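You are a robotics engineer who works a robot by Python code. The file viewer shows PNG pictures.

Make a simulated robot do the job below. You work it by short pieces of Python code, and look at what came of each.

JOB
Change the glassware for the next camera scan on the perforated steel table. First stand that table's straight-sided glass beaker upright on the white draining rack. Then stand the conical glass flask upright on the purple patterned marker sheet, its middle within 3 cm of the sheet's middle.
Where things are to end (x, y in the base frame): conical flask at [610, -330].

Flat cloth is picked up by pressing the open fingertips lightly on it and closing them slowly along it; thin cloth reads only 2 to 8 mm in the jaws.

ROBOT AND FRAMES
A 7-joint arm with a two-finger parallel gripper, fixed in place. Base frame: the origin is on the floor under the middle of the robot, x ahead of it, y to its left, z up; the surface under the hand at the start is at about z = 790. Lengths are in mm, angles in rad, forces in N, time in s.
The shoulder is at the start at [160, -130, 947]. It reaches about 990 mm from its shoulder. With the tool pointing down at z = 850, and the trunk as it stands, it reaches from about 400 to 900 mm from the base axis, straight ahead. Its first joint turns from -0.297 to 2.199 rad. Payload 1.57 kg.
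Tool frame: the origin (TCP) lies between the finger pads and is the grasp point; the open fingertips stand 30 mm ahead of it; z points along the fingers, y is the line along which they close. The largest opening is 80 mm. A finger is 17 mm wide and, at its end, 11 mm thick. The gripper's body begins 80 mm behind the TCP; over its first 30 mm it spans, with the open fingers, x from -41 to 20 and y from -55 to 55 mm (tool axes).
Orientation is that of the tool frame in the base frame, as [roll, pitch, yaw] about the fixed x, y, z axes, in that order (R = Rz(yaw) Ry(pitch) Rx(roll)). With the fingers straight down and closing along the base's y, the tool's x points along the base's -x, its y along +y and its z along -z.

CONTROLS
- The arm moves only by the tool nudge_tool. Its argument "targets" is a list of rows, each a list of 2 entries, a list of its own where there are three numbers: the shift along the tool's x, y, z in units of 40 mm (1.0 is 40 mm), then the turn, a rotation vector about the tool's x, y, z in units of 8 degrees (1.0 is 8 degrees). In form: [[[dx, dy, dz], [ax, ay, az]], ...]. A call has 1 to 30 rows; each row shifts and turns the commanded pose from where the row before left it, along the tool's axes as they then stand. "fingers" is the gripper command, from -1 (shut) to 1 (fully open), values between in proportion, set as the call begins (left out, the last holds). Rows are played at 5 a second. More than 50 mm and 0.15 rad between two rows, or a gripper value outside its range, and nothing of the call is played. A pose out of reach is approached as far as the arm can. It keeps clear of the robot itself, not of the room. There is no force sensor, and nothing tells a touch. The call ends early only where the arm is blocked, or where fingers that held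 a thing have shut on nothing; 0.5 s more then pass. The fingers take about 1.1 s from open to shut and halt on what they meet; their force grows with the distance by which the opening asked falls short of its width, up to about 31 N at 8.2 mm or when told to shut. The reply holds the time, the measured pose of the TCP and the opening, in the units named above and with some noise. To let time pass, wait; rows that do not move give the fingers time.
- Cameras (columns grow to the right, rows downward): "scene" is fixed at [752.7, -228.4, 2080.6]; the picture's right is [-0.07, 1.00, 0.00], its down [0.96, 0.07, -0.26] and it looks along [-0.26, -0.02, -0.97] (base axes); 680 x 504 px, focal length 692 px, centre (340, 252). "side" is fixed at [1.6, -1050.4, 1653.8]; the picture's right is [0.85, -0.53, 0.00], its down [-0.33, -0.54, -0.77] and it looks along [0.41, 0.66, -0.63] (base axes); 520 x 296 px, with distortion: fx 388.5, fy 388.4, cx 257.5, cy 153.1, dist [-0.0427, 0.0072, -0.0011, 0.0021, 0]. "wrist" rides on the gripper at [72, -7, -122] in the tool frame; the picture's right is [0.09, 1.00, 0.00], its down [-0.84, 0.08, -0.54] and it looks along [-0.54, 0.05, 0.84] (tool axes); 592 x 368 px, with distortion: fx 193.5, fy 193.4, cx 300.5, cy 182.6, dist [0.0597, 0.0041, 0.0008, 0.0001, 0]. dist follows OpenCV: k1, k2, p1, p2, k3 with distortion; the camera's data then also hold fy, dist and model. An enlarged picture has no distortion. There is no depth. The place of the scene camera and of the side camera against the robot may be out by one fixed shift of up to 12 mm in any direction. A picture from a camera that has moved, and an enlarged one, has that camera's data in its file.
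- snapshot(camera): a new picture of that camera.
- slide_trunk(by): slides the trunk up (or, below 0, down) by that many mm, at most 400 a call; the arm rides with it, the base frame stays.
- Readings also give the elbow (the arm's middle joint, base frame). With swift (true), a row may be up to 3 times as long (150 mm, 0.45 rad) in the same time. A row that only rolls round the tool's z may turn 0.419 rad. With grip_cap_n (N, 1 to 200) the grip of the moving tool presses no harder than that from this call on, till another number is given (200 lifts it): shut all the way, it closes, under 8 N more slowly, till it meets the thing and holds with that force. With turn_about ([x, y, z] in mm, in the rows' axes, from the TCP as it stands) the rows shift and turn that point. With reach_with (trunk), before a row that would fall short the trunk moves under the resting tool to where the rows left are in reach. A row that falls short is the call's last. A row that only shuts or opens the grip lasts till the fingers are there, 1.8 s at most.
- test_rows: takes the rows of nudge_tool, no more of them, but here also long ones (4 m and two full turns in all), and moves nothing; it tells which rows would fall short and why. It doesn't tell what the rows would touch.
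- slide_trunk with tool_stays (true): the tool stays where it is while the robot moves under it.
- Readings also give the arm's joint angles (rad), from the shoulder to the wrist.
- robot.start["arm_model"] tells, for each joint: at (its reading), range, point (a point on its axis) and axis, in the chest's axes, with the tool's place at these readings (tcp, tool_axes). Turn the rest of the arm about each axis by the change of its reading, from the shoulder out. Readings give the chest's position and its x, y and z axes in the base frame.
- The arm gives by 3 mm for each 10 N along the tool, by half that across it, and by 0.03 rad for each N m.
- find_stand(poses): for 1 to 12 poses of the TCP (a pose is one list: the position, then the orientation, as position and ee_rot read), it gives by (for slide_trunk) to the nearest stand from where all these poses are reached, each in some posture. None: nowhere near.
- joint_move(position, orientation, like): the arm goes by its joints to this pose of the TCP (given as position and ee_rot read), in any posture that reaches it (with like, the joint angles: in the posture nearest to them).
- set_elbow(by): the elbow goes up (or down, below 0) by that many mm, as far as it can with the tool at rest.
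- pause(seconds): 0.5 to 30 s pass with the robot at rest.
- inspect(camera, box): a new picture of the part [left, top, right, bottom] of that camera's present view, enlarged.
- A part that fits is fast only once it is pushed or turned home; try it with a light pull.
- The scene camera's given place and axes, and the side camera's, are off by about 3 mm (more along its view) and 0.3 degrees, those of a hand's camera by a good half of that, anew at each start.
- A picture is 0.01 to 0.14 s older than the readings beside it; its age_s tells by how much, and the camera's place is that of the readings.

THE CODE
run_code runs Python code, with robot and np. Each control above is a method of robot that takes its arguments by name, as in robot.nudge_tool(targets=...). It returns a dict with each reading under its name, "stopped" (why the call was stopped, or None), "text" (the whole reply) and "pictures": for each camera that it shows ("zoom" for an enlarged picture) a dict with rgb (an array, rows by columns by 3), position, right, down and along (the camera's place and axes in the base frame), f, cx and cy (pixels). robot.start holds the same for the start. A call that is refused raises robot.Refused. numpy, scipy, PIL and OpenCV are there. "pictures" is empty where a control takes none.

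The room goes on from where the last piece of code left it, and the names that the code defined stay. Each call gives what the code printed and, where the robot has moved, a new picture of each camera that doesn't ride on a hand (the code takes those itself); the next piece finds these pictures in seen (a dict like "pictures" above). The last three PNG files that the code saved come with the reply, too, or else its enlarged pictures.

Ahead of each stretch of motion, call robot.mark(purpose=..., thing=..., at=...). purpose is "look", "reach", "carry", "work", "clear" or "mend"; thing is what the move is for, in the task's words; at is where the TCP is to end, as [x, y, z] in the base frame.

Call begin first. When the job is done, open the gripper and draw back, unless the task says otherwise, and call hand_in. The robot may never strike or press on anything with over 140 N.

Request:
begin()

```text
The code runs in /workdir/runs/start0.
clock: 0.0
position: [709.2, -36.4, 1052.2]
ee_rot: [-3.141, 0.001, -3.141]
width: 79.6
joint angles: [-0.154, 0.415, 0.026, 1.326, -0.01, 1.4, 0.178]
elbow: [354.3, -99.0, 1300.0]
trunk travel left (down, up): [-522.0, 268.0]
chest position: [161.6, 0.7, 946.7]
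chest axes: [[1.0, 0.0004, -0.0005], [-0.0004, 1.0, -0.0003], [0.0005, 0.0003, 1.0]]
at 0 s; pictures: scene, side
```

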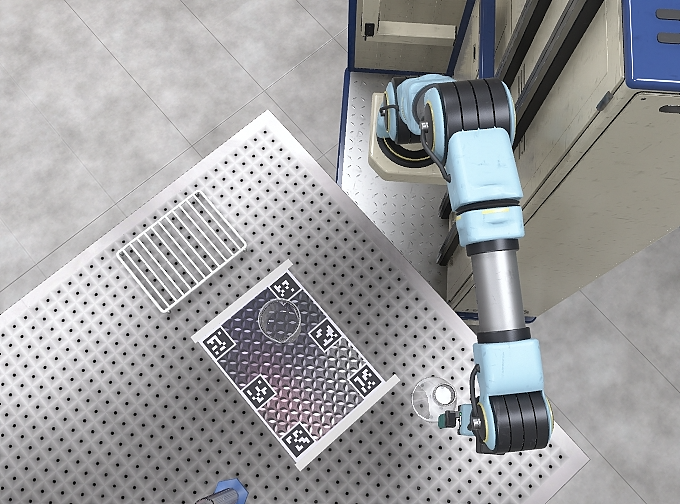

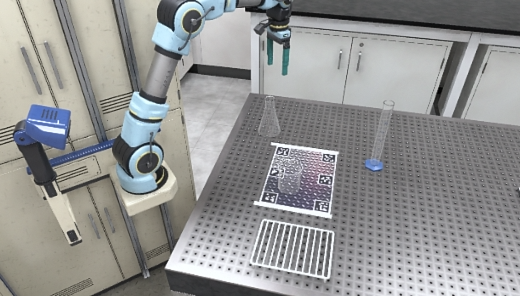

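```python
import numpy as np
from PIL import Image
print(robot.start.keys())
print(robot.start['text'])
for k,v in robot.start['pictures'].items():
    print(k,{a:b for a,b in v.items() if a!='rgb'})
print(robot.start['arm_model'])
a=robot.inspect(camera='scene',box=[230,270,330,370])
b=robot.inspect(camera='scene',box=[390,350,490,450])
c=robot.inspect(camera='scene',box=[100,170,260,330])
for r in (a,b,c):
    print(r['text']); print({k:v for k,v in r['pictures']['zoom'].items() if k!='rgb'}, r['pictures']['zoom']['rgb'].shape)
```

```text
dict_keys(['stopped', 'text', 'clock', 'position', 'ee_rot', 'width', 'joint angles', 'elbow', 'trunk travel left (down, up)', 'chest position', 'chest axes', 'pictures', 'arm_model'])
clock: 0.0
position: [709.2, -36.4, 1052.2]
ee_rot: [-3.141, 0.001, -3.141]
width: 79.6
joint angles: [-0.154, 0.415, 0.026, 1.326, -0.01, 1.4, 0.178]
elbow: [354.3, -99.0, 1300.0]
trunk travel left (down, up): [-522.0, 268.0]
chest position: [161.6, 0.7, 946.7]
chest axes: [[1.0, 0.0004, -0.0005], [-0.0004, 1.0, -0.0003], [0.0005, 0.0003, 1.0]]
scene {'position': array([ 752.7, -228.4, 2080.6]), 'right': array([-0.0737,  0.9973,  0.    ]), 'down': array([ 0.9626,  0.0712, -0.2615]), 'along': array([-0.2608, -0.0193, -0.9652]), 'f': 692.4, 'cx': 340.0, 'cy': 252.0, 'age_s': 0.089}
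wrist {'position': array([ 637.2,  -39.8, 1174. ]), 'right': array([-9.370e-02,  9.956e-01,  9.000e-04]), 'down': array([0.8378, 0.0783, 0.5403]), 'along': array([ 0.5378,  0.0514, -0.8414]), 'f': 193.5, 'cx': 300.5, 'cy': 182.6, 'fy': 193.4, 'dist': array([0.0597, 0.0041, 0.0008, 0.0001, 0.    ]), 'model': 'radial', 'age_s': 0.05}
side {'position': array([ 1.6000e+00, -1.0504e+03,  1.6538e+03]), 'right': array([ 0.8503, -0.5264,  0.    ]), 'down': array([-0.3342, -0.5398, -0.7726]), 'along': array([ 0.4067,  0.6569, -0.6349]), 'f': 388.5, 'cx': 257.5, 'cy': 153.1, 'fy': 388.4, 'dist': array([-0.0427,  0.0072, -0.0011,  0.0021,  0.    ]), 'model': 'radial', 'age_s': 0.094}
{'at': [-0.15341, 0.41504, 0.02583, 1.32628, -0.011, 1.40028, 0.17872], 'range': [[-0.2618, 2.16421], [-0.31416, 2.70526], [-2.56563, 2.56563], [0.03491, 2.56563], [-2.86234, 2.86234], [-2.00713, 2.00713], [-3.00197, 3.00197]], 'point': [[-0.5, -130.2, -99.6], [-0.5, -130.3, 0.4], [47.6, -122.8, 111.1], [195.0, -99.1, 353.4], [312.4, -78.3, 372.6], [548.0, -35.7, 331.5], [548.0, -35.7, 261.5]], 'axis': [[0.0005, 0.0003, -1.0], [-0.1529, 0.9882, 0.0002], [0.398, 0.0614, 0.9153], [-0.1762, 0.9843, 0.0106], [0.9699, 0.1754, -0.169], [-0.178, 0.984, -0.0002], [0.0007, -0.0001, -1.0]], 'slides': [False, False, False, False, False, False, False], 'tcp': [548.1, -35.7, 106.5], 'tool_axes': [[-1.0, -0.0002, -0.0007], [-0.0002, 1.0, -0.0001], [0.0007, -0.0001, -1.0]]}
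5.04 times; it has an f, cx and cy of its own
{'position': array([ 752.7, -228.4, 2080.6]), 'right': array([-0.0737,  0.9973,  0.    ]), 'down': array([ 0.9626,  0.0712, -0.2615]), 'along': array([-0.2608, -0.0193, -0.9652]), 'f': 3489.5, 'cx': 642.4, 'cy': -90.7, 'age_s': 0.089} (504, 680, 3)
5.04 times; it has an f, cx and cy of its own
{'position': array([ 752.7, -228.4, 2080.6]), 'right': array([-0.0737,  0.9973,  0.    ]), 'down': array([ 0.9626,  0.0712, -0.2615]), 'along': array([-0.2608, -0.0193, -0.9652]), 'f': 3489.5, 'cx': -164.0, 'cy': -493.9, 'age_s': 0.089} (504, 680, 3)
3.15 times; it has an f, cx and cy of its own
{'position': array([ 752.7, -228.4, 2080.6]), 'right': array([-0.0737,  0.9973,  0.    ]), 'down': array([ 0.9626,  0.0712, -0.2615]), 'along': array([-0.2608, -0.0193, -0.9652]), 'f': 2180.9, 'cx': 844.0, 'cy': 258.3, 'age_s': 0.089} (504, 680, 3)
at 0 s; pictures: 002_zoom.png, 003_zoom.png, 004_zoom.png
```

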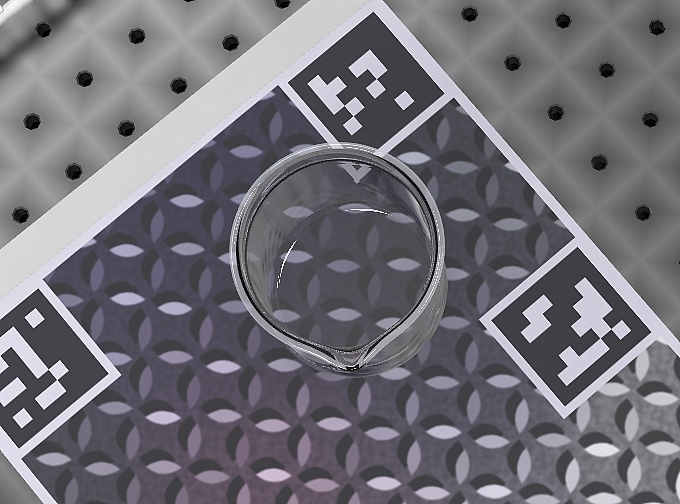

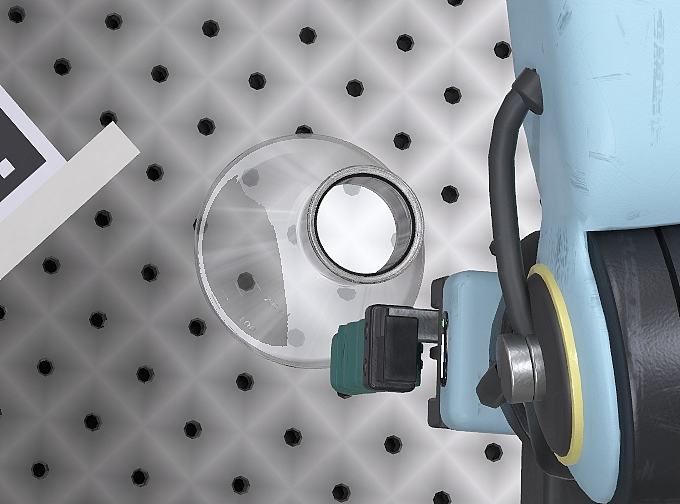

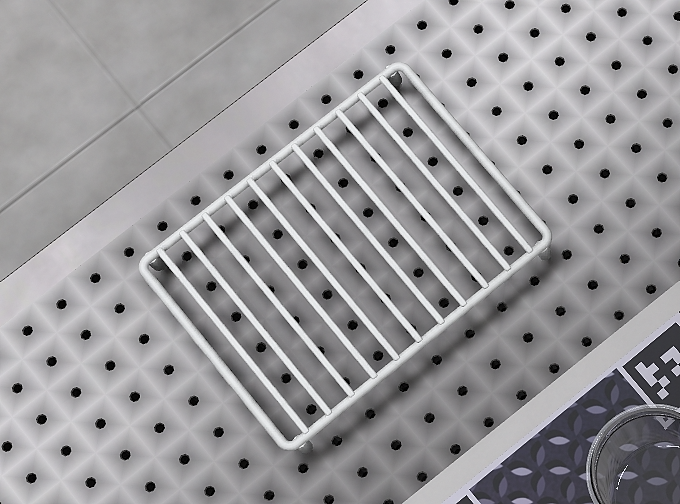

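```python
Z={'sb':a['pictures']['zoom'],'sf':b['pictures']['zoom'],'sr':c['pictures']['zoom']}
for n,box in (('db',[260,150,320,200]),('df',[240,88,300,143]),('dr',[240,205,345,290])):
    r=robot.inspect(camera='side',box=box); Z[n]=r['pictures']['zoom']
    print(r['text']); print({k:v for k,v in Z[n].items() if k!='rgb'}, Z[n]['rgb'].shape)
```

```text
5.90 times; it has an f, cx and cy of its own
{'position': array([ 1.6000e+00, -1.0504e+03,  1.6538e+03]), 'right': array([ 0.8503, -0.5264,  0.    ]), 'down': array([-0.3342, -0.5398, -0.7726]), 'along': array([ 0.4067,  0.6569, -0.6349]), 'f': 2291.2, 'cx': 68.2, 'cy': 18.0, 'age_s': 0.094} (295, 520, 3)
5.36 times; it has an f, cx and cy of its own
{'position': array([ 1.6000e+00, -1.0504e+03,  1.6538e+03]), 'right': array([ 0.8503, -0.5264,  0.    ]), 'down': array([-0.3342, -0.5398, -0.7726]), 'along': array([ 0.4067,  0.6569, -0.6349]), 'f': 2081.9, 'cx': 193.1, 'cy': 349.1, 'age_s': 0.094} (295, 520, 3)
3.43 times; it has an f, cx and cy of its own
{'position': array([ 1.6000e+00, -1.0504e+03,  1.6538e+03]), 'right': array([ 0.8503, -0.5264,  0.    ]), 'down': array([-0.3342, -0.5398, -0.7726]), 'along': array([ 0.4067,  0.6569, -0.6349]), 'f': 1333.0, 'cx': 139.5, 'cy': -178.3, 'age_s': 0.094} (295, 520, 3)
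at 0 s; pictures: 005_zoom.png, 006_zoom.png, 007_zoom.png
```

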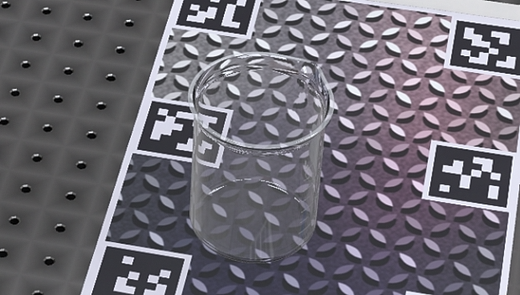

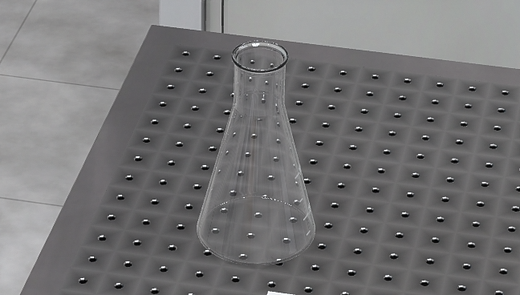

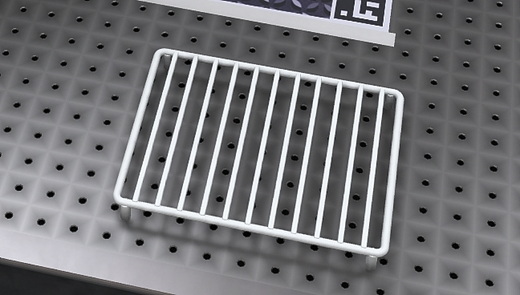

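```python
r=robot.snapshot(camera='wrist'); Z['w0']=r['pictures']['wrist']
Image.fromarray(Z['w0']['rgb']).resize((1184,736),Image.LANCZOS).save('w0.png')
r=robot.snapshot(camera='side'); Z['d0']=r['pictures']['side']
Image.fromarray(Z['d0']['rgb']).resize((1560,888),Image.LANCZOS).save('d0.png')
r=robot.snapshot(camera='scene'); Z['s0']=r['pictures']['scene']
Image.fromarray(Z['s0']['rgb']).resize((1360,1008),Image.LANCZOS).save('s0.png')
```

```text
at 0 s; pictures: w0.png, d0.png, s0.png
```

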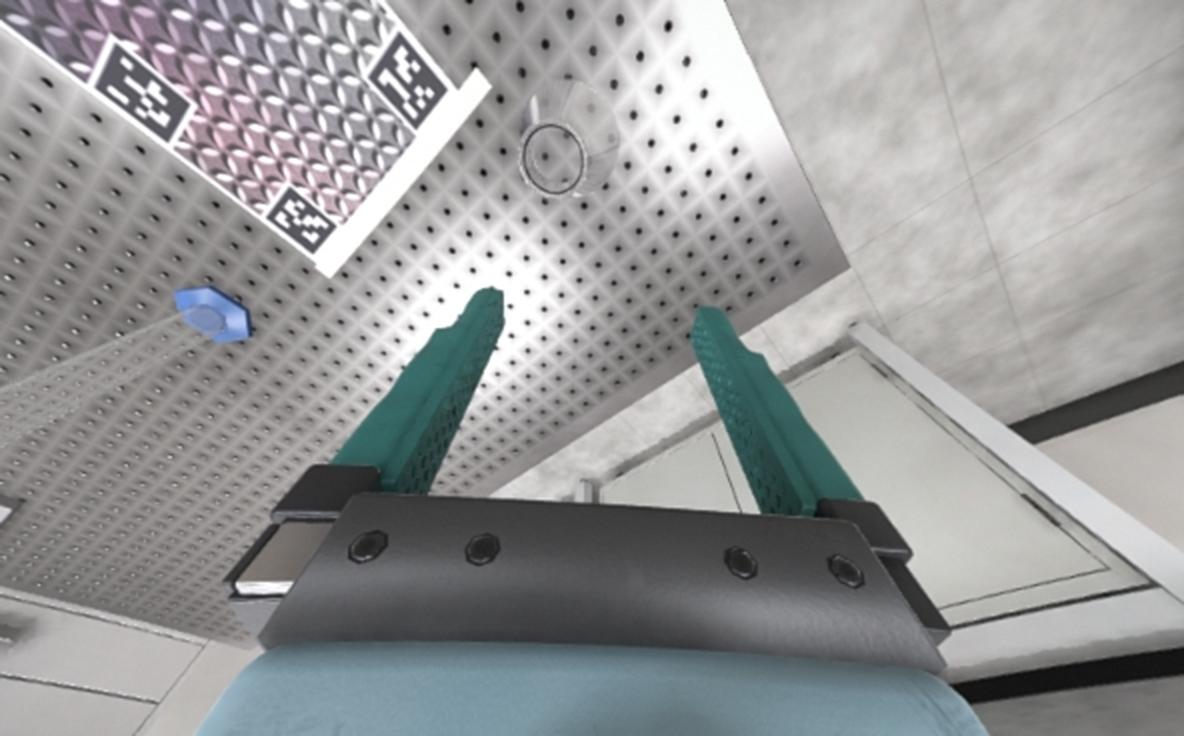

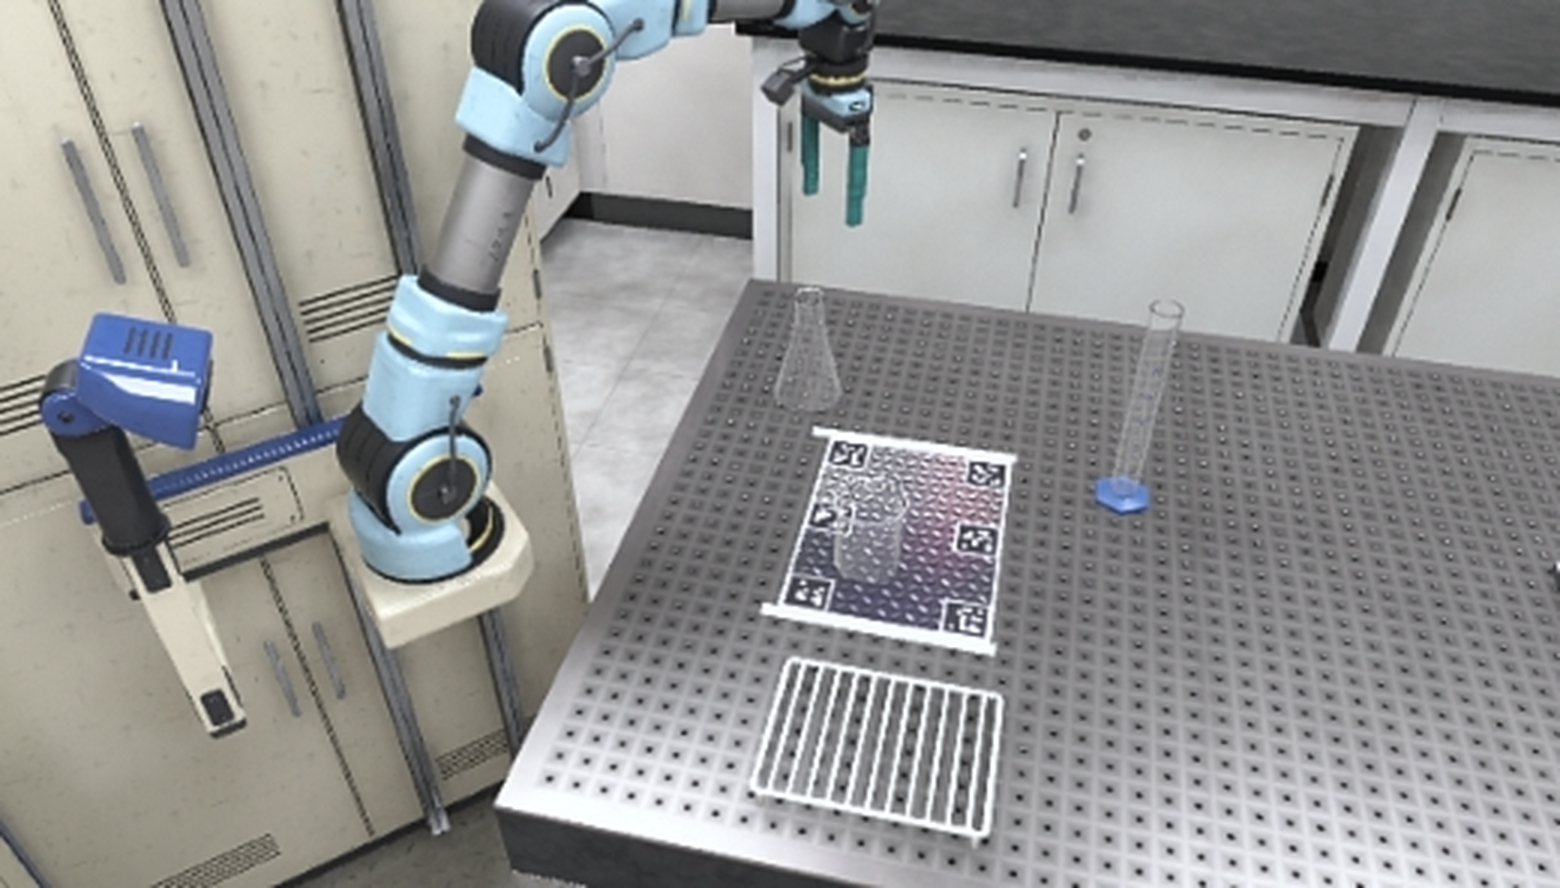

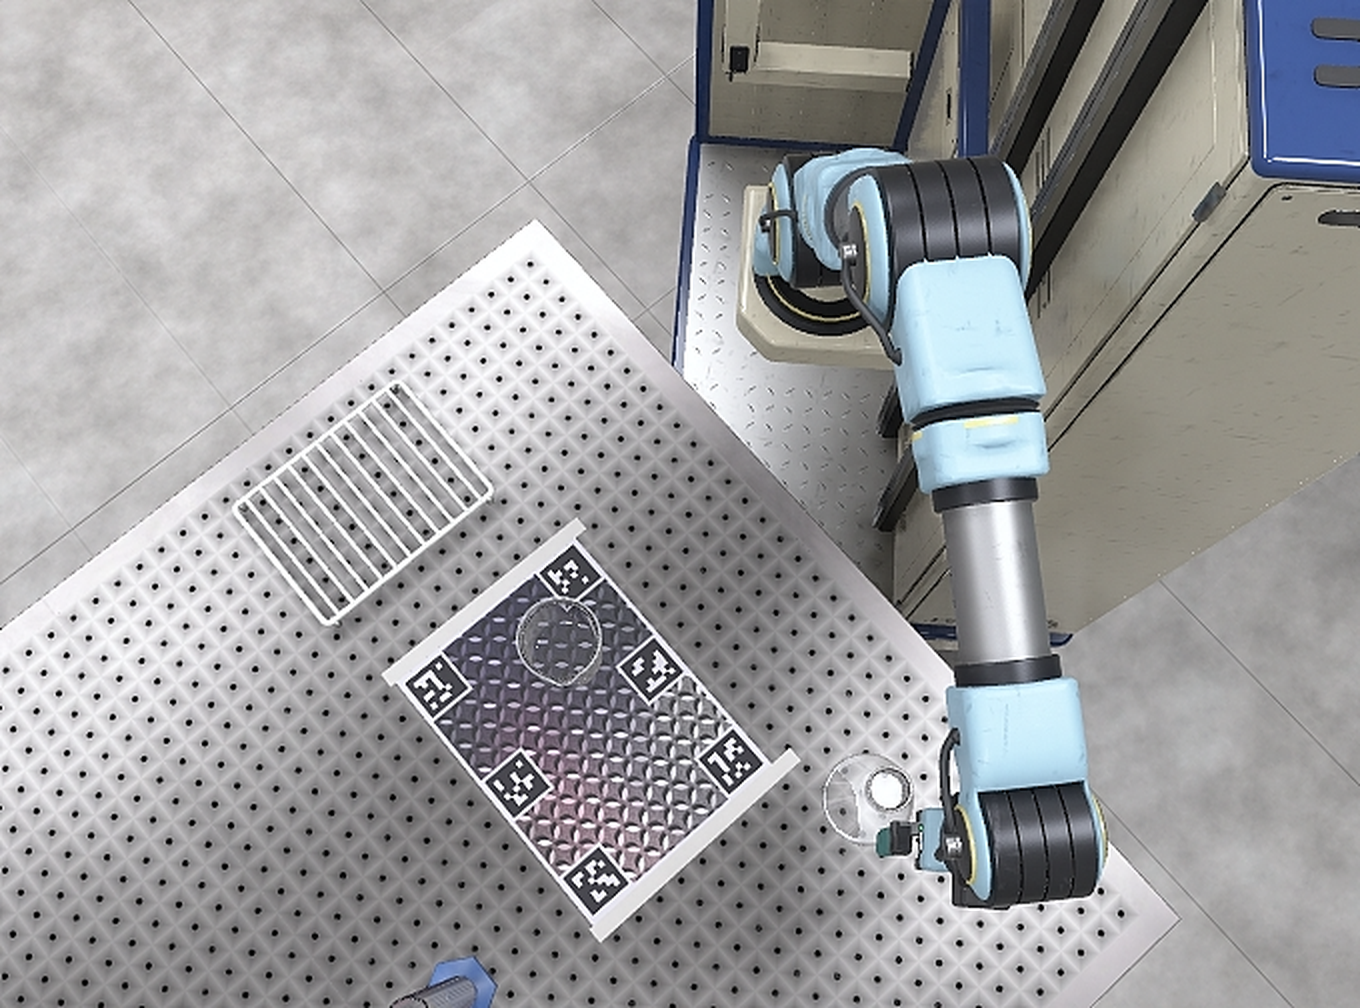

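```python
import cv2
from scipy.spatial.transform import Rotation as Rot
from scipy.optimize import least_squares
def Kd(c):
    return np.array([[c['f'],0,c['cx']],[0,c.get('fy',c['f']),c['cy']],[0,0,1.]]), np.array(c.get('dist',np.zeros(5)),float)
def Rc(c):
    M=np.array([c['right'],c['down'],c['along']],float)
    u,s,vt=np.linalg.svd(M); return u@vt
def ray(c,uv):
    K,d=Kd(c)
    p=cv2.undistortPoints(np.array([[uv]],float),K,d)[0,0]
    v=Rc(c).T@np.array([p[0],p[1],1]); return np.array(c['position'],float),v/np.linalg.norm(v)
def proj(c,P):
    K,d=Kd(c); P=np.atleast_2d(P).astype(float)
    Q=(P-c['position'])@Rc(c).T
    return cv2.projectPoints(Q,np.zeros(3),np.zeros(3),K,d)[0][:,0]
def onz(c,uv,z):
    o,v=ray(c,uv); return o+v*(z-o[2])/v[2]
def tri(*obs):
    A=np.zeros((3,3));b=np.zeros(3);rs=[]
    for c,uv in obs:
        o,v=ray(c,uv);M=np.eye(3)-np.outer(v,v);A+=M;b+=M@o;rs.append((o,M))
    p=np.linalg.solve(A,b); return p.round(1),[round(float(np.linalg.norm(M@(p-o))),1) for o,M in rs]
print('beaker rim',tri((Z['sb'],(338,250)),(Z['db'],(261,103))))
print('beaker bottom',tri((Z['sb'],(355,285)),(Z['db'],(254,220))))
print('flask rim',tri((Z['sf'],(366,224)),(Z['df'],(260,56))), tri((Z['sf'],(366,224)),(Z['df'],(260,56)),(Z['w0'],(276.5,79))))
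print('flask bottom',tri((Z['sf'],(310,251)),(Z['df'],(256,228))))
for s,d in (((403,64),(116,200)),((551,245),(158,50)),((287,450),(402,93)),((139,263),(386,255))):
    print('rack',tri((Z['sr'],s),(Z['dr'],d)))
for s,d in (((535,220),(495,805)),((1180,918),(751,280)),((577,518),(762,613)),((800,758),(816,426)),((600,942),(1016,455)),((382,676),(995,654))):
    print('tab',tri((Z['s0'],np.array(s)/2),(Z['d0'],np.array(d)/3)))
for n,cam,box in (('s1','scene',[260,350,410,480]),('d1','side',[265,135,345,195]),('w1','wrist',[30,0,330,160])):
    r=robot.inspect(camera=cam,box=box); Z[n]=r['pictures']['zoom']
```

```text
beaker rim (array([ 555. , -349. ,  867.1]), [1.6, 1.6])
beaker bottom (array([ 554.6, -350. ,  783.8]), [1.2, 1.2])
flask rim (array([667.9, -61.2, 926.1]), [1.4, 1.4]) (array([665. , -63.1, 927.7]), [4.1, 0.5, 4.3])
flask bottom (array([668.5, -60.6, 784.3]), [1.6, 1.6])
rack (array([ 300. , -537.2,  797.8]), [1.3, 1.3])
rack (array([ 407.7, -430.8,  797. ]), [3.7, 3.7])
rack (array([ 547.8, -574. ,  800.8]), [1.6, 1.6])
rack (array([ 440.8, -680.7,  800.1]), [0.7, 0.7])
tab (array([ 107. , -424.5,  779.2]), [2.7, 2.7])
tab (array([753.3, 223.8, 777.1]), [0.2, 0.2])
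tab (array([ 422.3, -352.3,  781.5]), [1.0, 1.0])
tab (array([ 636.6, -125.7,  785.4]), [0.3, 0.3])
tab (array([ 810.8, -294.5,  782. ]), [1.8, 1.8])
tab (array([ 588.3, -520.2,  782. ]), [1.7, 1.7])
at 0 s; pictures: 011_zoom.png, 012_zoom.png, 013_zoom.png
```

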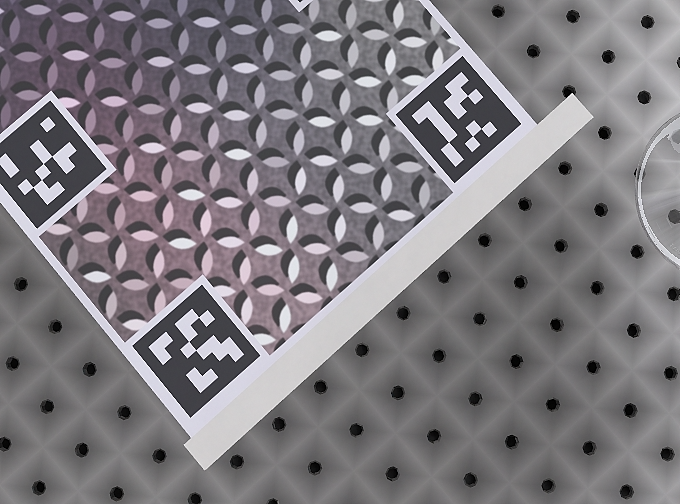

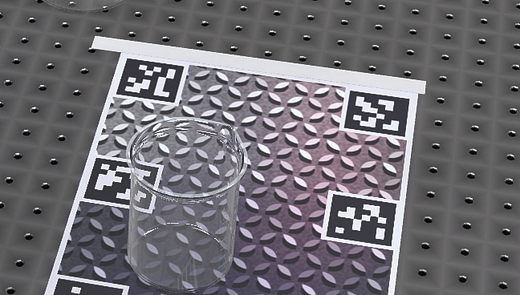

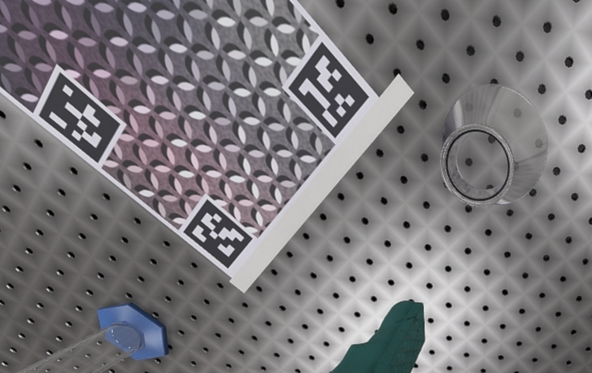

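```python
def pose(r):
    return np.array(r['position'],float), Rot.from_euler('xyz',r['ee_rot']).as_matrix()
def draw(c,pts,name,scale=2,lines=()):
    im=cv2.resize(np.ascontiguousarray(c['rgb']),None,fx=scale,fy=scale,interpolation=cv2.INTER_CUBIC)
    for P in pts:
        u=(proj(c,P)[0]+0.5)*scale-0.5
        cv2.drawMarker(im,(int(round(u[0])),int(round(u[1]))),(255,0,0),cv2.MARKER_CROSS,7,1)
    for L in lines:
        u=(proj(c,L)+0.5)*scale-0.5
        cv2.polylines(im,[np.round(u*16).astype(np.int32)],False,(255,255,0),1,cv2.LINE_AA,4)
    Image.fromarray(im).save(name)
p0,R0=pose(robot.start)
tips=[p0+R0@np.array([x,s*y,30]) for s in (1,-1) for y in (39.8,50.8) for x in (-8.5,8.5)]
Z['dh']=robot.inspect(camera='side',box=[250,25,305,80])['pictures']['zoom']
Z['sh']=robot.inspect(camera='scene',box=[415,380,499,464])['pictures']['zoom']
draw(Z['dh'],tips,'a.png');draw(Z['sh'],tips,'b.png');draw(Z['w0'],tips,'c.png')
```

```text
at 0 s; pictures: a.png, b.png, c.png
```

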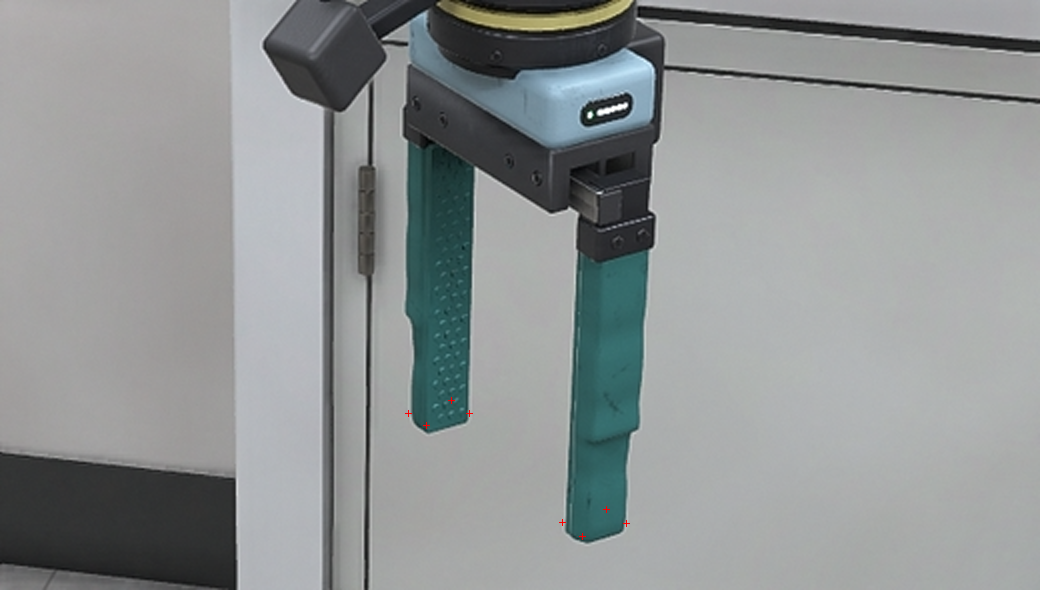

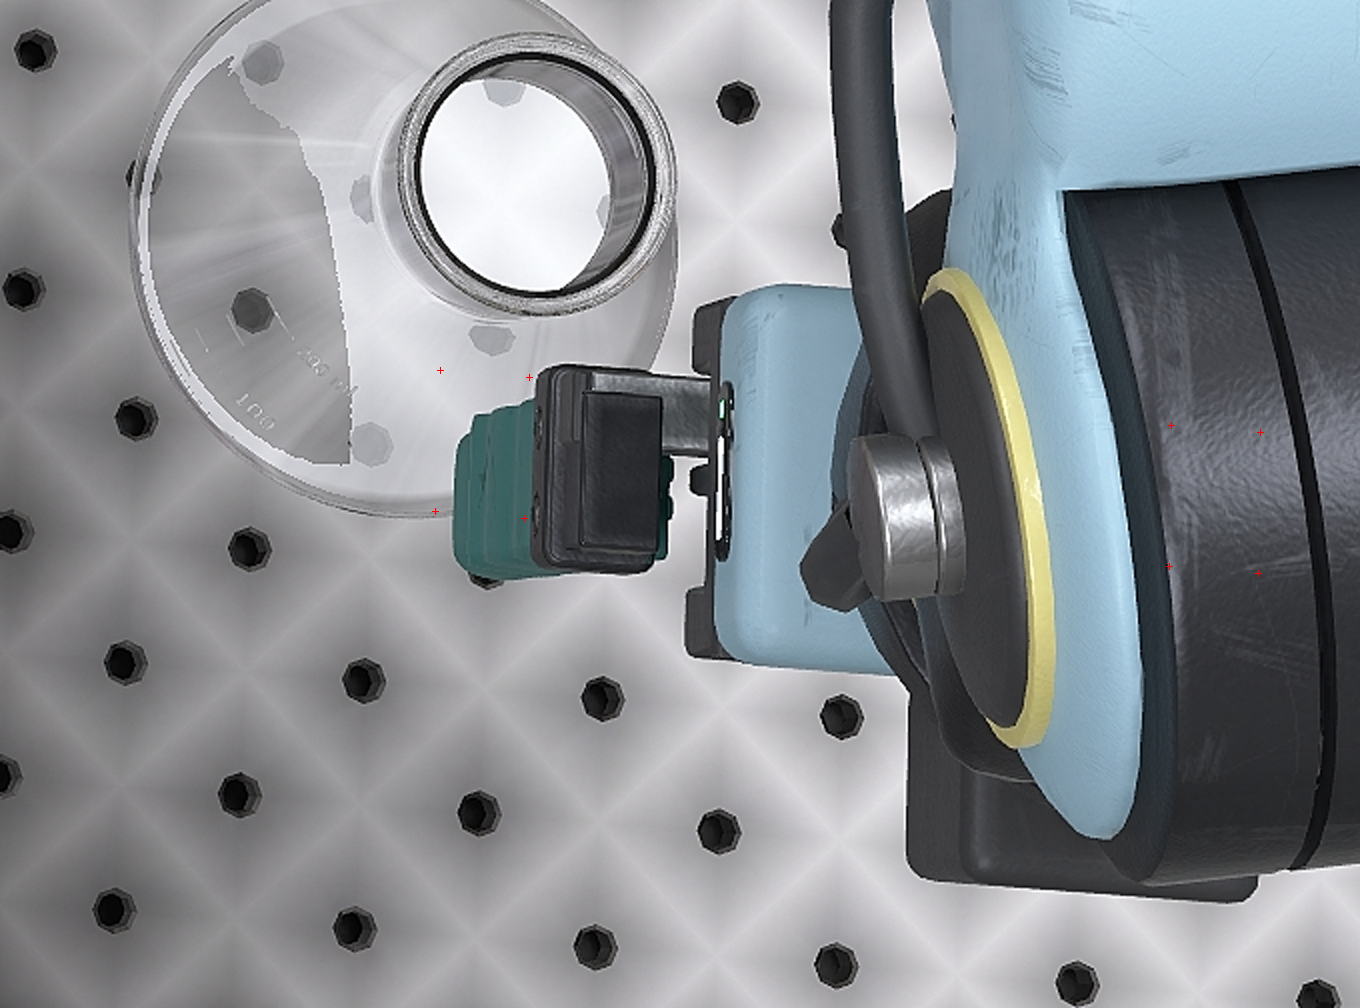

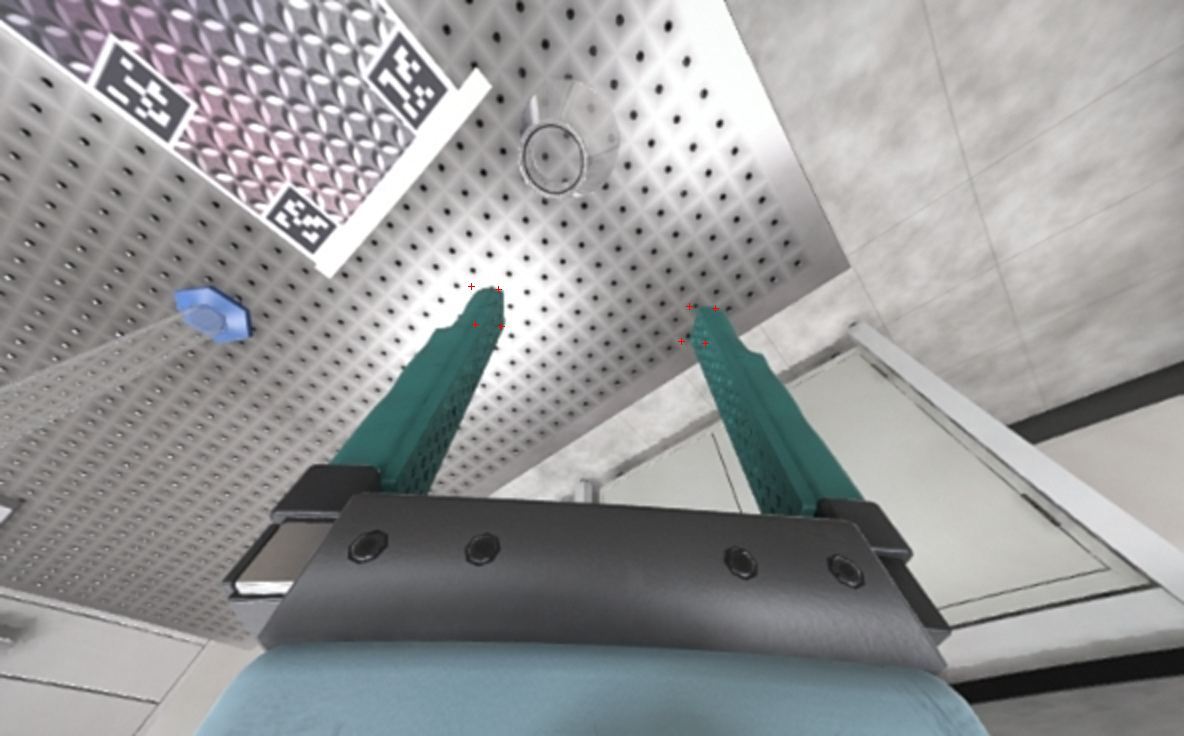

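```python
Z['s2']=robot.inspect(camera='scene',box=[185,255,410,475])['pictures']['zoom']
Z['d2']=robot.inspect(camera='side',box=[245,138,350,222])['pictures']['zoom']
def ortho(c,z,x0,x1,y0,y1,s=2):
    xs=np.arange(x0,x1,1/s);ys=np.arange(y0,y1,1/s)
    X,Y=np.meshgrid(xs,ys,indexing='ij')
    P=np.stack([X.ravel(),Y.ravel(),np.full(X.size,z)],1)
    u=proj(c,P).reshape(len(xs),len(ys),2).astype(np.float32)
    return cv2.remap(np.ascontiguousarray(c['rgb']),u[...,0],u[...,1],cv2.INTER_CUBIC)
def quads(c,up=3):
    g=cv2.cvtColor(np.ascontiguousarray(c['rgb']),cv2.COLOR_RGB2GRAY)
    g=cv2.resize(g,None,fx=up,fy=up,interpolation=cv2.INTER_CUBIC)
    out=[]
    t=(g<140).astype(np.uint8)
    cs,_=cv2.findContours(t,cv2.RETR_LIST,cv2.CHAIN_APPROX_NONE)
    for k in cs:
        A=cv2.contourArea(k)
        if A<600*up*up: continue
        q=cv2.approxPolyDP(k,0.03*cv2.arcLength(k,True),True)
        if len(q)!=4 or abs(cv2.contourArea(q)/A-1)>0.08: continue
        q=q[:,0].astype(float);k=k[:,0].astype(float);L=[]
        for i in range(4):
            a_,b_=q[i],q[(i+1)%4];d=b_-a_;l=np.linalg.norm(d);d/=l;n=np.array([-d[1],d[0]])
            s_=(k-a_)@d/l;m=(s_>.12)&(s_<.88)&(abs((k-a_)@n)<2.5*up)
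            pts=k[m];mu=pts.mean(0);nn=np.linalg.svd(pts-mu)[2][1];L.append((nn,nn@mu))
        C=np.array([np.linalg.solve([L[i-1][0],L[i][0]],[L[i-1][1],L[i][1]]) for i in range(4)])
        C=(C+.5)/up-.5
        W=np.array([onz(c,u,783) for u in C])
        sl=np.linalg.norm(W-np.roll(W,1,0),axis=1)
        if sl.min()>30 and sl.max()<55: out.append((C,W))
    return out
for n in ('s1','s2','d1','d2','w1'):
    print(n,Z[n]['cx'],Z[n]['cy'],Z[n]['f'],Z[n]['rgb'].shape)
    for C,W in quads(Z[n]): print('  ',W.mean(0).round(1),np.linalg.norm(W-np.roll(W,1,0),axis=1).round(1))
```

```text
s1 359.4 -379.9 2684.2 (504, 680, 3)
   [ 759.6 -304.4  783. ] [42.3 42.3 42.3 42.4]
   [ 644.3 -189.3  783. ] [42.3 42.4 42.3 42.3]
s2 437.4 -6.9 1586.1 (504, 680, 3)
   [ 759.6 -304.6  783. ] [42.2 42.2 42.2 42.2]
   [ 679.8 -384.5  783. ] [42.2 42.2 42.2 42.2]
   [ 644.2 -189.4  783. ] [42.2 42.2 42.2 42.2]
   [ 594.9 -469.5  783. ] [42.1 42.2 42.  42.2]
   [ 564.5 -269.3  783. ] [42.3 42.3 42.2 42.2]
d1 26.4 88.7 1907.7 (295, 520, 3)
   [ 676.4 -382.6  783. ] [42.1 41.8 42.1 41.8]
   [ 756.1 -302.9  783. ] [42.  41.9 42.  42.1]
   [ 640.8 -187.7  783. ] [42.1 41.9 42.  42.3]
d2 119.4 52.8 1361.3 (295, 520, 3)
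   [ 591.5 -467.4  783. ] [42.  41.6 42.  41.6]
   [ 476.2 -352.2  783. ] [42.1 41.3 42.1 41.7]
   [ 676.4 -382.4  783. ] [42.  41.7 42.  41.6]
   [ 756.1 -302.7  783. ] [42.  41.7 41.9 41.8]
   [ 640.8 -187.5  783. ] [41.9 41.8 41.9 42.1]
w1 528.3 384.2 418.0 (373, 592, 3)
   [ 753.6 -310.4  783. ] [42.8 42.5 42.8 42.6]
   [ 672.8 -392.1  783. ] [43.  42.9 43.1 42.7]
   [ 636.2 -193.5  783. ] [42.8 42.8 42.8 42.7]
at 0 s; pictures: 016_zoom.png, 017_zoom.png
```

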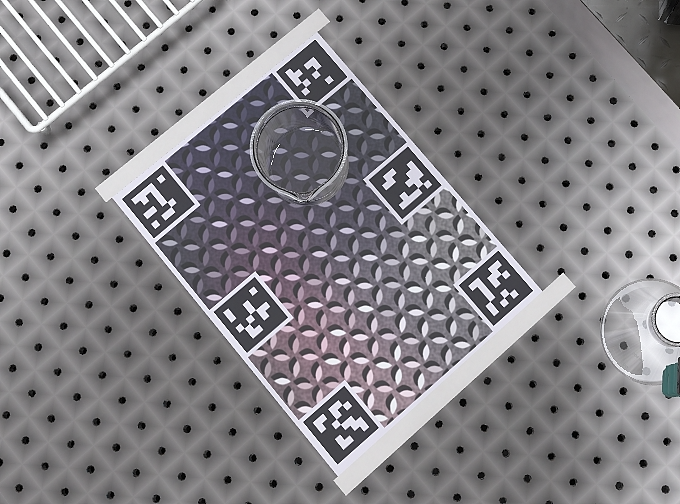

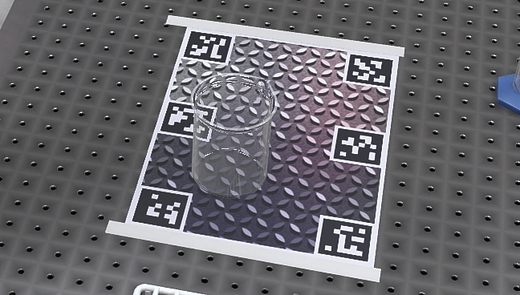

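```python
ref=[W for C,W in quads(Z['s2'])]+[W for C,W in quads(Z['d2']) if W.mean(0)[0]<500]
ref=np.concatenate(ref)[:,:2]
obs=[]
def addobs(n,k):
    for C,W in quads(Z[n]):
        for u in C:
            w=onz(Z[n],u,783 if k<2 else 790)[:2]+([6,5] if k==2 else 0)
            d=np.linalg.norm(ref-w,axis=1)
            if d.min()<12: obs.append((n,k,int(d.argmin()),u+0.5))
for n,k in (('s1',0),('s2',0),('d1',1),('d2',1),('w1',2)): addobs(n,k)
def cor(c,k,x):
    c=dict(c);e=x[3+6*k:9+6*k];M=Rc(c)
    c['position']=c['position']+M.T@e[:3]+(x[:3] if k<2 else 0)
    M=Rot.from_rotvec(e[3:]).as_matrix()@M
    c['right'],c['down'],c['along']=M
    return c
fo=[('dh',1,p0+R0@np.array([0,-50.8,30]),np.array([606,537])/2,1.5),('dh',1,p0+R0@np.array([0,39.8,30]),np.array([449,427])/2,1.5),('sh',0,p0+R0@np.array([0,-50.8,30]),np.array([455,500])/2,4)]
def res(x):
    r=list(x[:3]/7)
    for k,s in ((0,1),(1,1),(2,.6)):
        e=x[3+6*k:9+6*k]; r+=list(e[:3]/(np.array([2,2,3.5])*s))+list(e[3:]/(.0035*s))
    zt=x[21];P=x[22:].reshape(-1,2)
    for n in sorted(set(o[0] for o in obs)):
        oo=[o for o in obs if o[0]==n];c=cor(Z[n],oo[0][1],x)
        r+=list(((proj(c,[[*P[o[2]],zt] for o in oo])-np.array([o[3] for o in oo]))/0.5).ravel())
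    for n,k,Pw,u,s in fo: r+=list((proj(cor(Z[n],k,x),Pw)[0]-u)/s)
    return np.array(r)
x0=np.r_[np.zeros(21),789,(ref-[6,5]).ravel()]
sol=least_squares(res,x0,x_scale='jac');X=sol.x
np.set_printoptions(suppress=True,precision=4)
cov=np.linalg.inv(sol.jac.T@sol.jac)
print(X[:22],sol.cost,len(sol.fun),'sd z',cov[21,21]**.5,cov[22,22]**.5)
Mk=X[22:].reshape(-1,4,2).mean(1);print(Mk, 'centre',Mk[[0,2,3,5]].mean(0))
C={n:cor(Z[n],{'s':0,'d':1,'w':2}[n[0]],X) for n in Z}
print('beaker rim',tri((C['sb'],(338,250)),(C['db'],(261,103))))
print('beaker bottom',tri((C['sb'],(355,285)),(C['db'],(254,220))))
print('flask rim',tri((C['sf'],(366,224)),(C['df'],(260,56)),(C['w1'],(477,165))))
print('flask bottom',tri((C['sf'],(310,251)),(C['df'],(256,228))))
for s,d in (((384,79),(135,201)),((529,251),(175,56)),((306,433),(382,92)),((161,251),(364,243))):
    print('rack',tri((C['sr'],s),(C['dr'],d)))
```

```text
[ -3.7101  -3.6016   4.0231   0.1222  -0.6621   0.2279  -0.002   -0.001
   0.0003   0.502   -0.0985  -0.7285  -0.0009   0.0004   0.0001  -1.1512
  -0.3545   1.693    0.0009  -0.      -0.0013 788.0856] 6.37652781829176 171 sd z 1.4883205247771474 0.8857778419019463
[[ 752.7236 -306.4375]
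 [ 673.0258 -386.3051]
 [ 637.4469 -191.3525]
 [ 588.2099 -471.2188]
 [ 557.803  -271.2071]
 [ 472.794  -356.1926]] centre [ 612.7936 -331.3003]
beaker rim (array([ 549.6, -352.2,  873.5]), [0.0, 0.0])
beaker bottom (array([ 549. , -353.2,  790.4]), [0.5, 0.5])
flask rim (array([662. , -64.8, 932.6]), [0.2, 0.4, 0.5])
flask bottom (array([662.8, -64.3, 791.3]), [0.0, 0.0])
rack (array([ 306. , -550. ,  806.2]), [0.1, 0.1])
rack (array([ 408.9, -447.4,  805.5]), [0.6, 0.6])
rack (array([ 530.6, -567.2,  805.6]), [0.5, 0.5])
rack (array([ 427.1, -669.7,  809.8]), [0.2, 0.2])
at 0 s; pictures: none, as the robot has not moved
```

```python
def circ(x,y,z,r):
    t=np.linspace(0,2*np.pi,73);return np.stack([x+r*np.cos(t),y+r*np.sin(t),z+0*t],1)
bx,by=549.5,-352.5
L=[circ(bx,by,873.5,37.6),circ(bx,by,791,34.5)]
draw(C['sb'],[],'a.png',2,L);draw(C['db'],[],'b.png',3,L)
fx,fy=662.2,-64.7
L=[circ(fx,fy,932.6,19.5),circ(fx,fy,902,17),circ(fx,fy,793,42)]
draw(C['df'],[],'c.png',3,L)
```

```text
at 0 s; pictures: a.png, b.png, c.png
```

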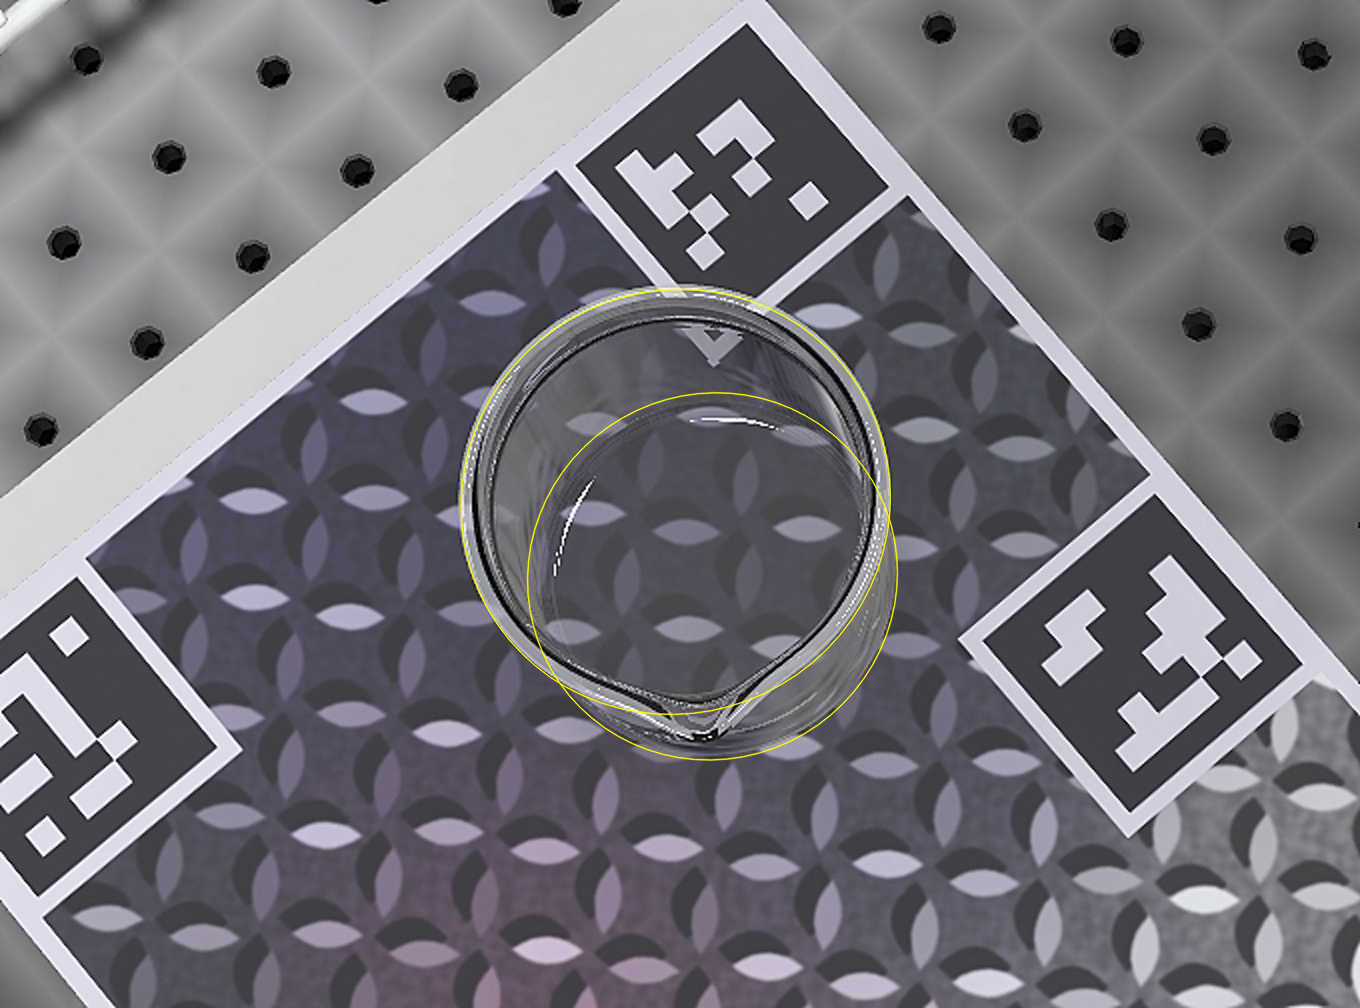

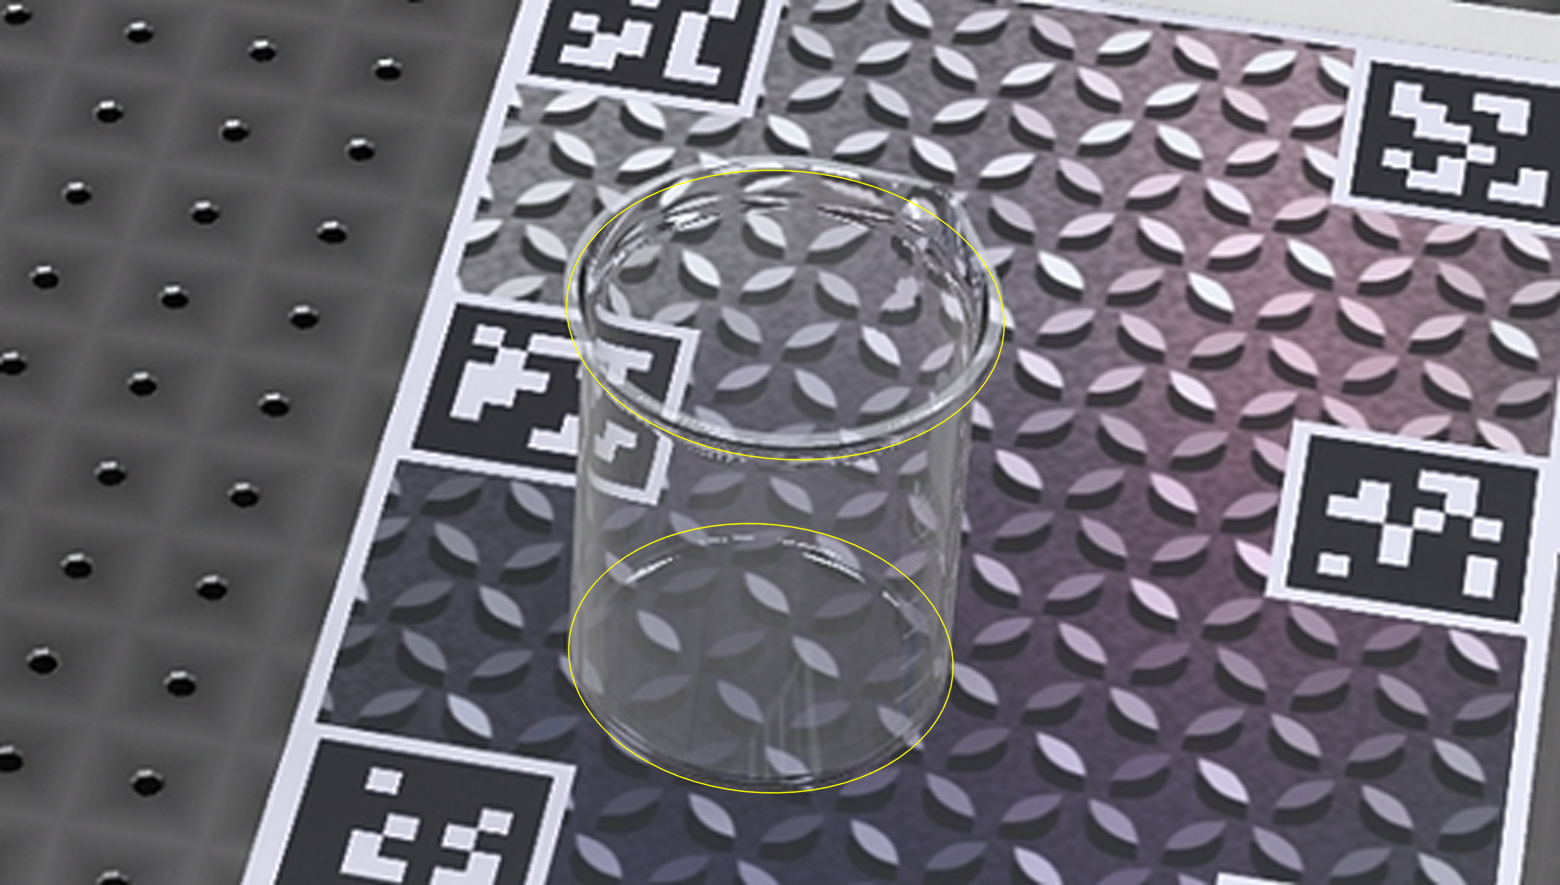

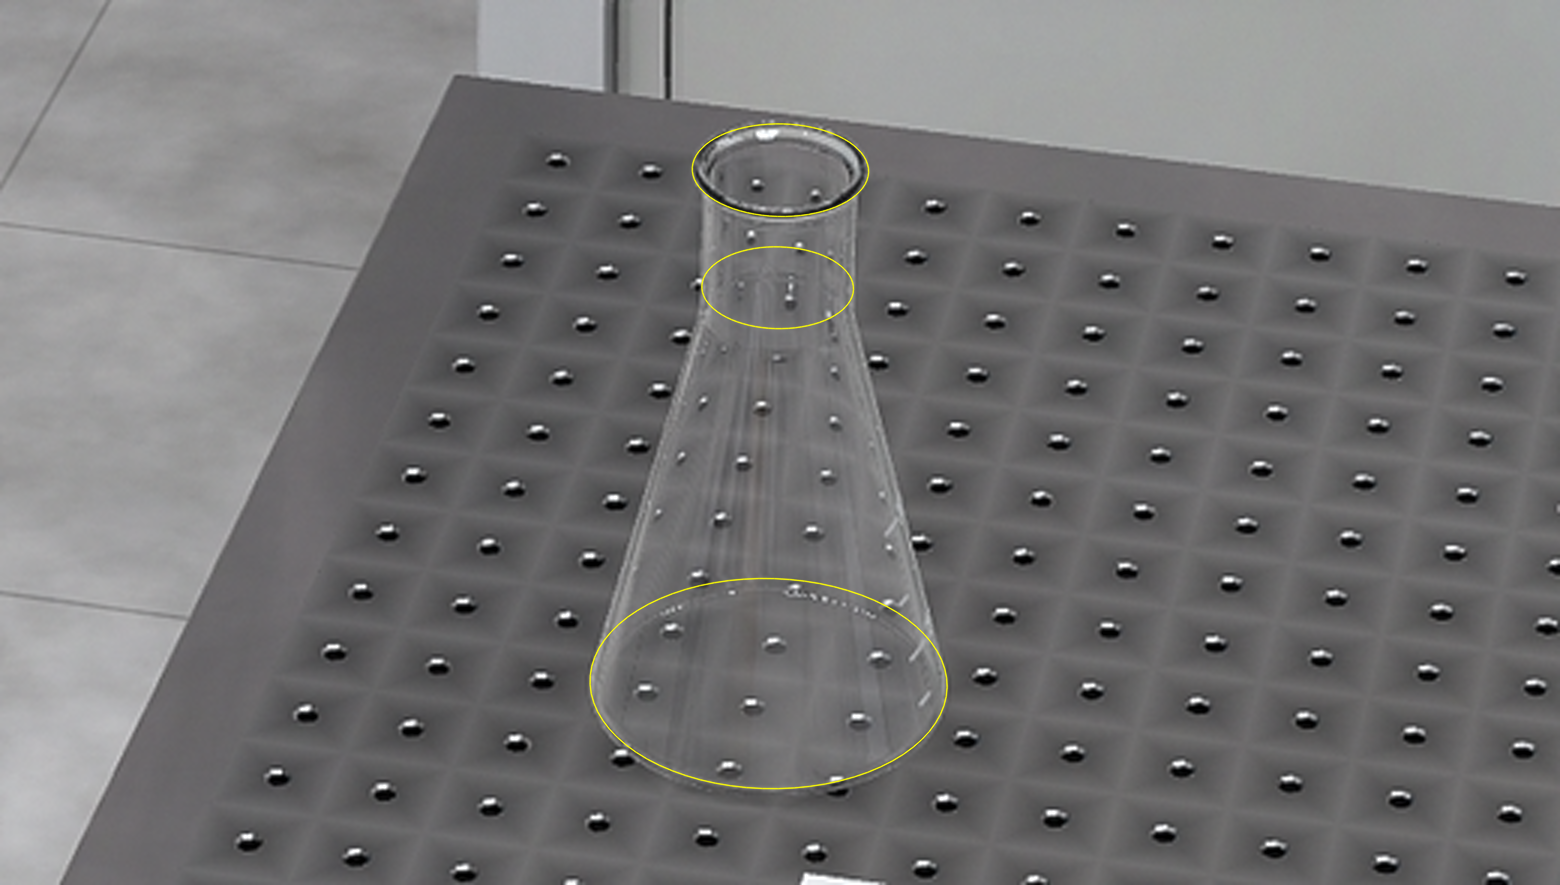

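```python
def hp(im):
    g=cv2.cvtColor(im,cv2.COLOR_RGB2GRAY).astype(np.float32);return g-cv2.GaussianBlur(g,(0,0),12)
for z in np.arange(803,811,1.):
    A=hp(ortho(C['sr'],z,290,550,-690,-430));B=hp(ortho(C['dr'],z,290,550,-690,-430))
    A=np.maximum(A,0);B=np.maximum(B,0)
    print(z,round(float((A*B).sum()/np.sqrt((A*A).sum()*(B*B).sum())),3),end='; ')
Image.fromarray(np.hstack([ortho(C['sr'],806.5,270,570,-710,-410,2.5),ortho(C['dr'],806.5,270,570,-710,-410,2.5)])).save('a.png')
def Rtool(az,tilt):
    # fingers lean forward by tilt toward heading az (deg)
    return Rot.from_euler('z',az,degrees=True).as_matrix()@Rot.from_euler('y',-tilt,degrees=True).as_matrix()@np.diag([-1.,1,-1])
def eul(R): return Rot.from_matrix(R).as_euler('xyz')
def rows_from(p,R,poses):
    out=[]
    for q,S in poses:
        out.append([(R.T@(q-p)/40).tolist(),(Rot.from_matrix(R.T@S).as_rotvec()/np.radians(8)).tolist()]);p,R=q,S
    return out
print()
for az,tilt in ((-30,40),(-45,40),(-30,35)):
    Rg=Rtool(az,tilt);g=np.array([549.3,-352.7,835]);Rp=Rtool(az-25,tilt);pl=np.array([418,-558,856.])
    ps=[(g-90*Rg[:,2],Rg),(g,Rg),(g+[0,0,60],Rg),(pl+[0,0,40],Rp),(pl,Rp),(pl-90*Rp[:,2],Rp)]
    print(az,tilt,robot.test_rows(targets=rows_from(p0,R0,ps))['text'])
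    print(robot.find_stand(poses=[[*map(float,q),*map(float,eul(S))] for q,S in ps])['text'])
```

```text
803.0 0.681; 804.0 0.703; 805.0 0.737; 806.0 0.777; 807.0 0.815; 808.0 0.838; 809.0 0.835; 810.0 0.818; 
-30 40 would fall short: row 1, 2 (row 1: joint 4 at its end (1 is at the shoulder); short by 25.0 mm and 0.052 rad; another posture of the arm reaches the last pose; with reach_with the robot looks for a place from which the rows are in reach)
by: -100.0
-45 40 would fall short: row 1 (row 1: joint 4 at its end (1 is at the shoulder); short by 8.0 mm and 0.017 rad; another posture of the arm reaches the last pose; with reach_with the robot looks for a place from which the rows are in reach)
by: -100.0
-30 35 every row is in reach
by: 0.0
at 0 s; pictures: scene, side, a.png
```

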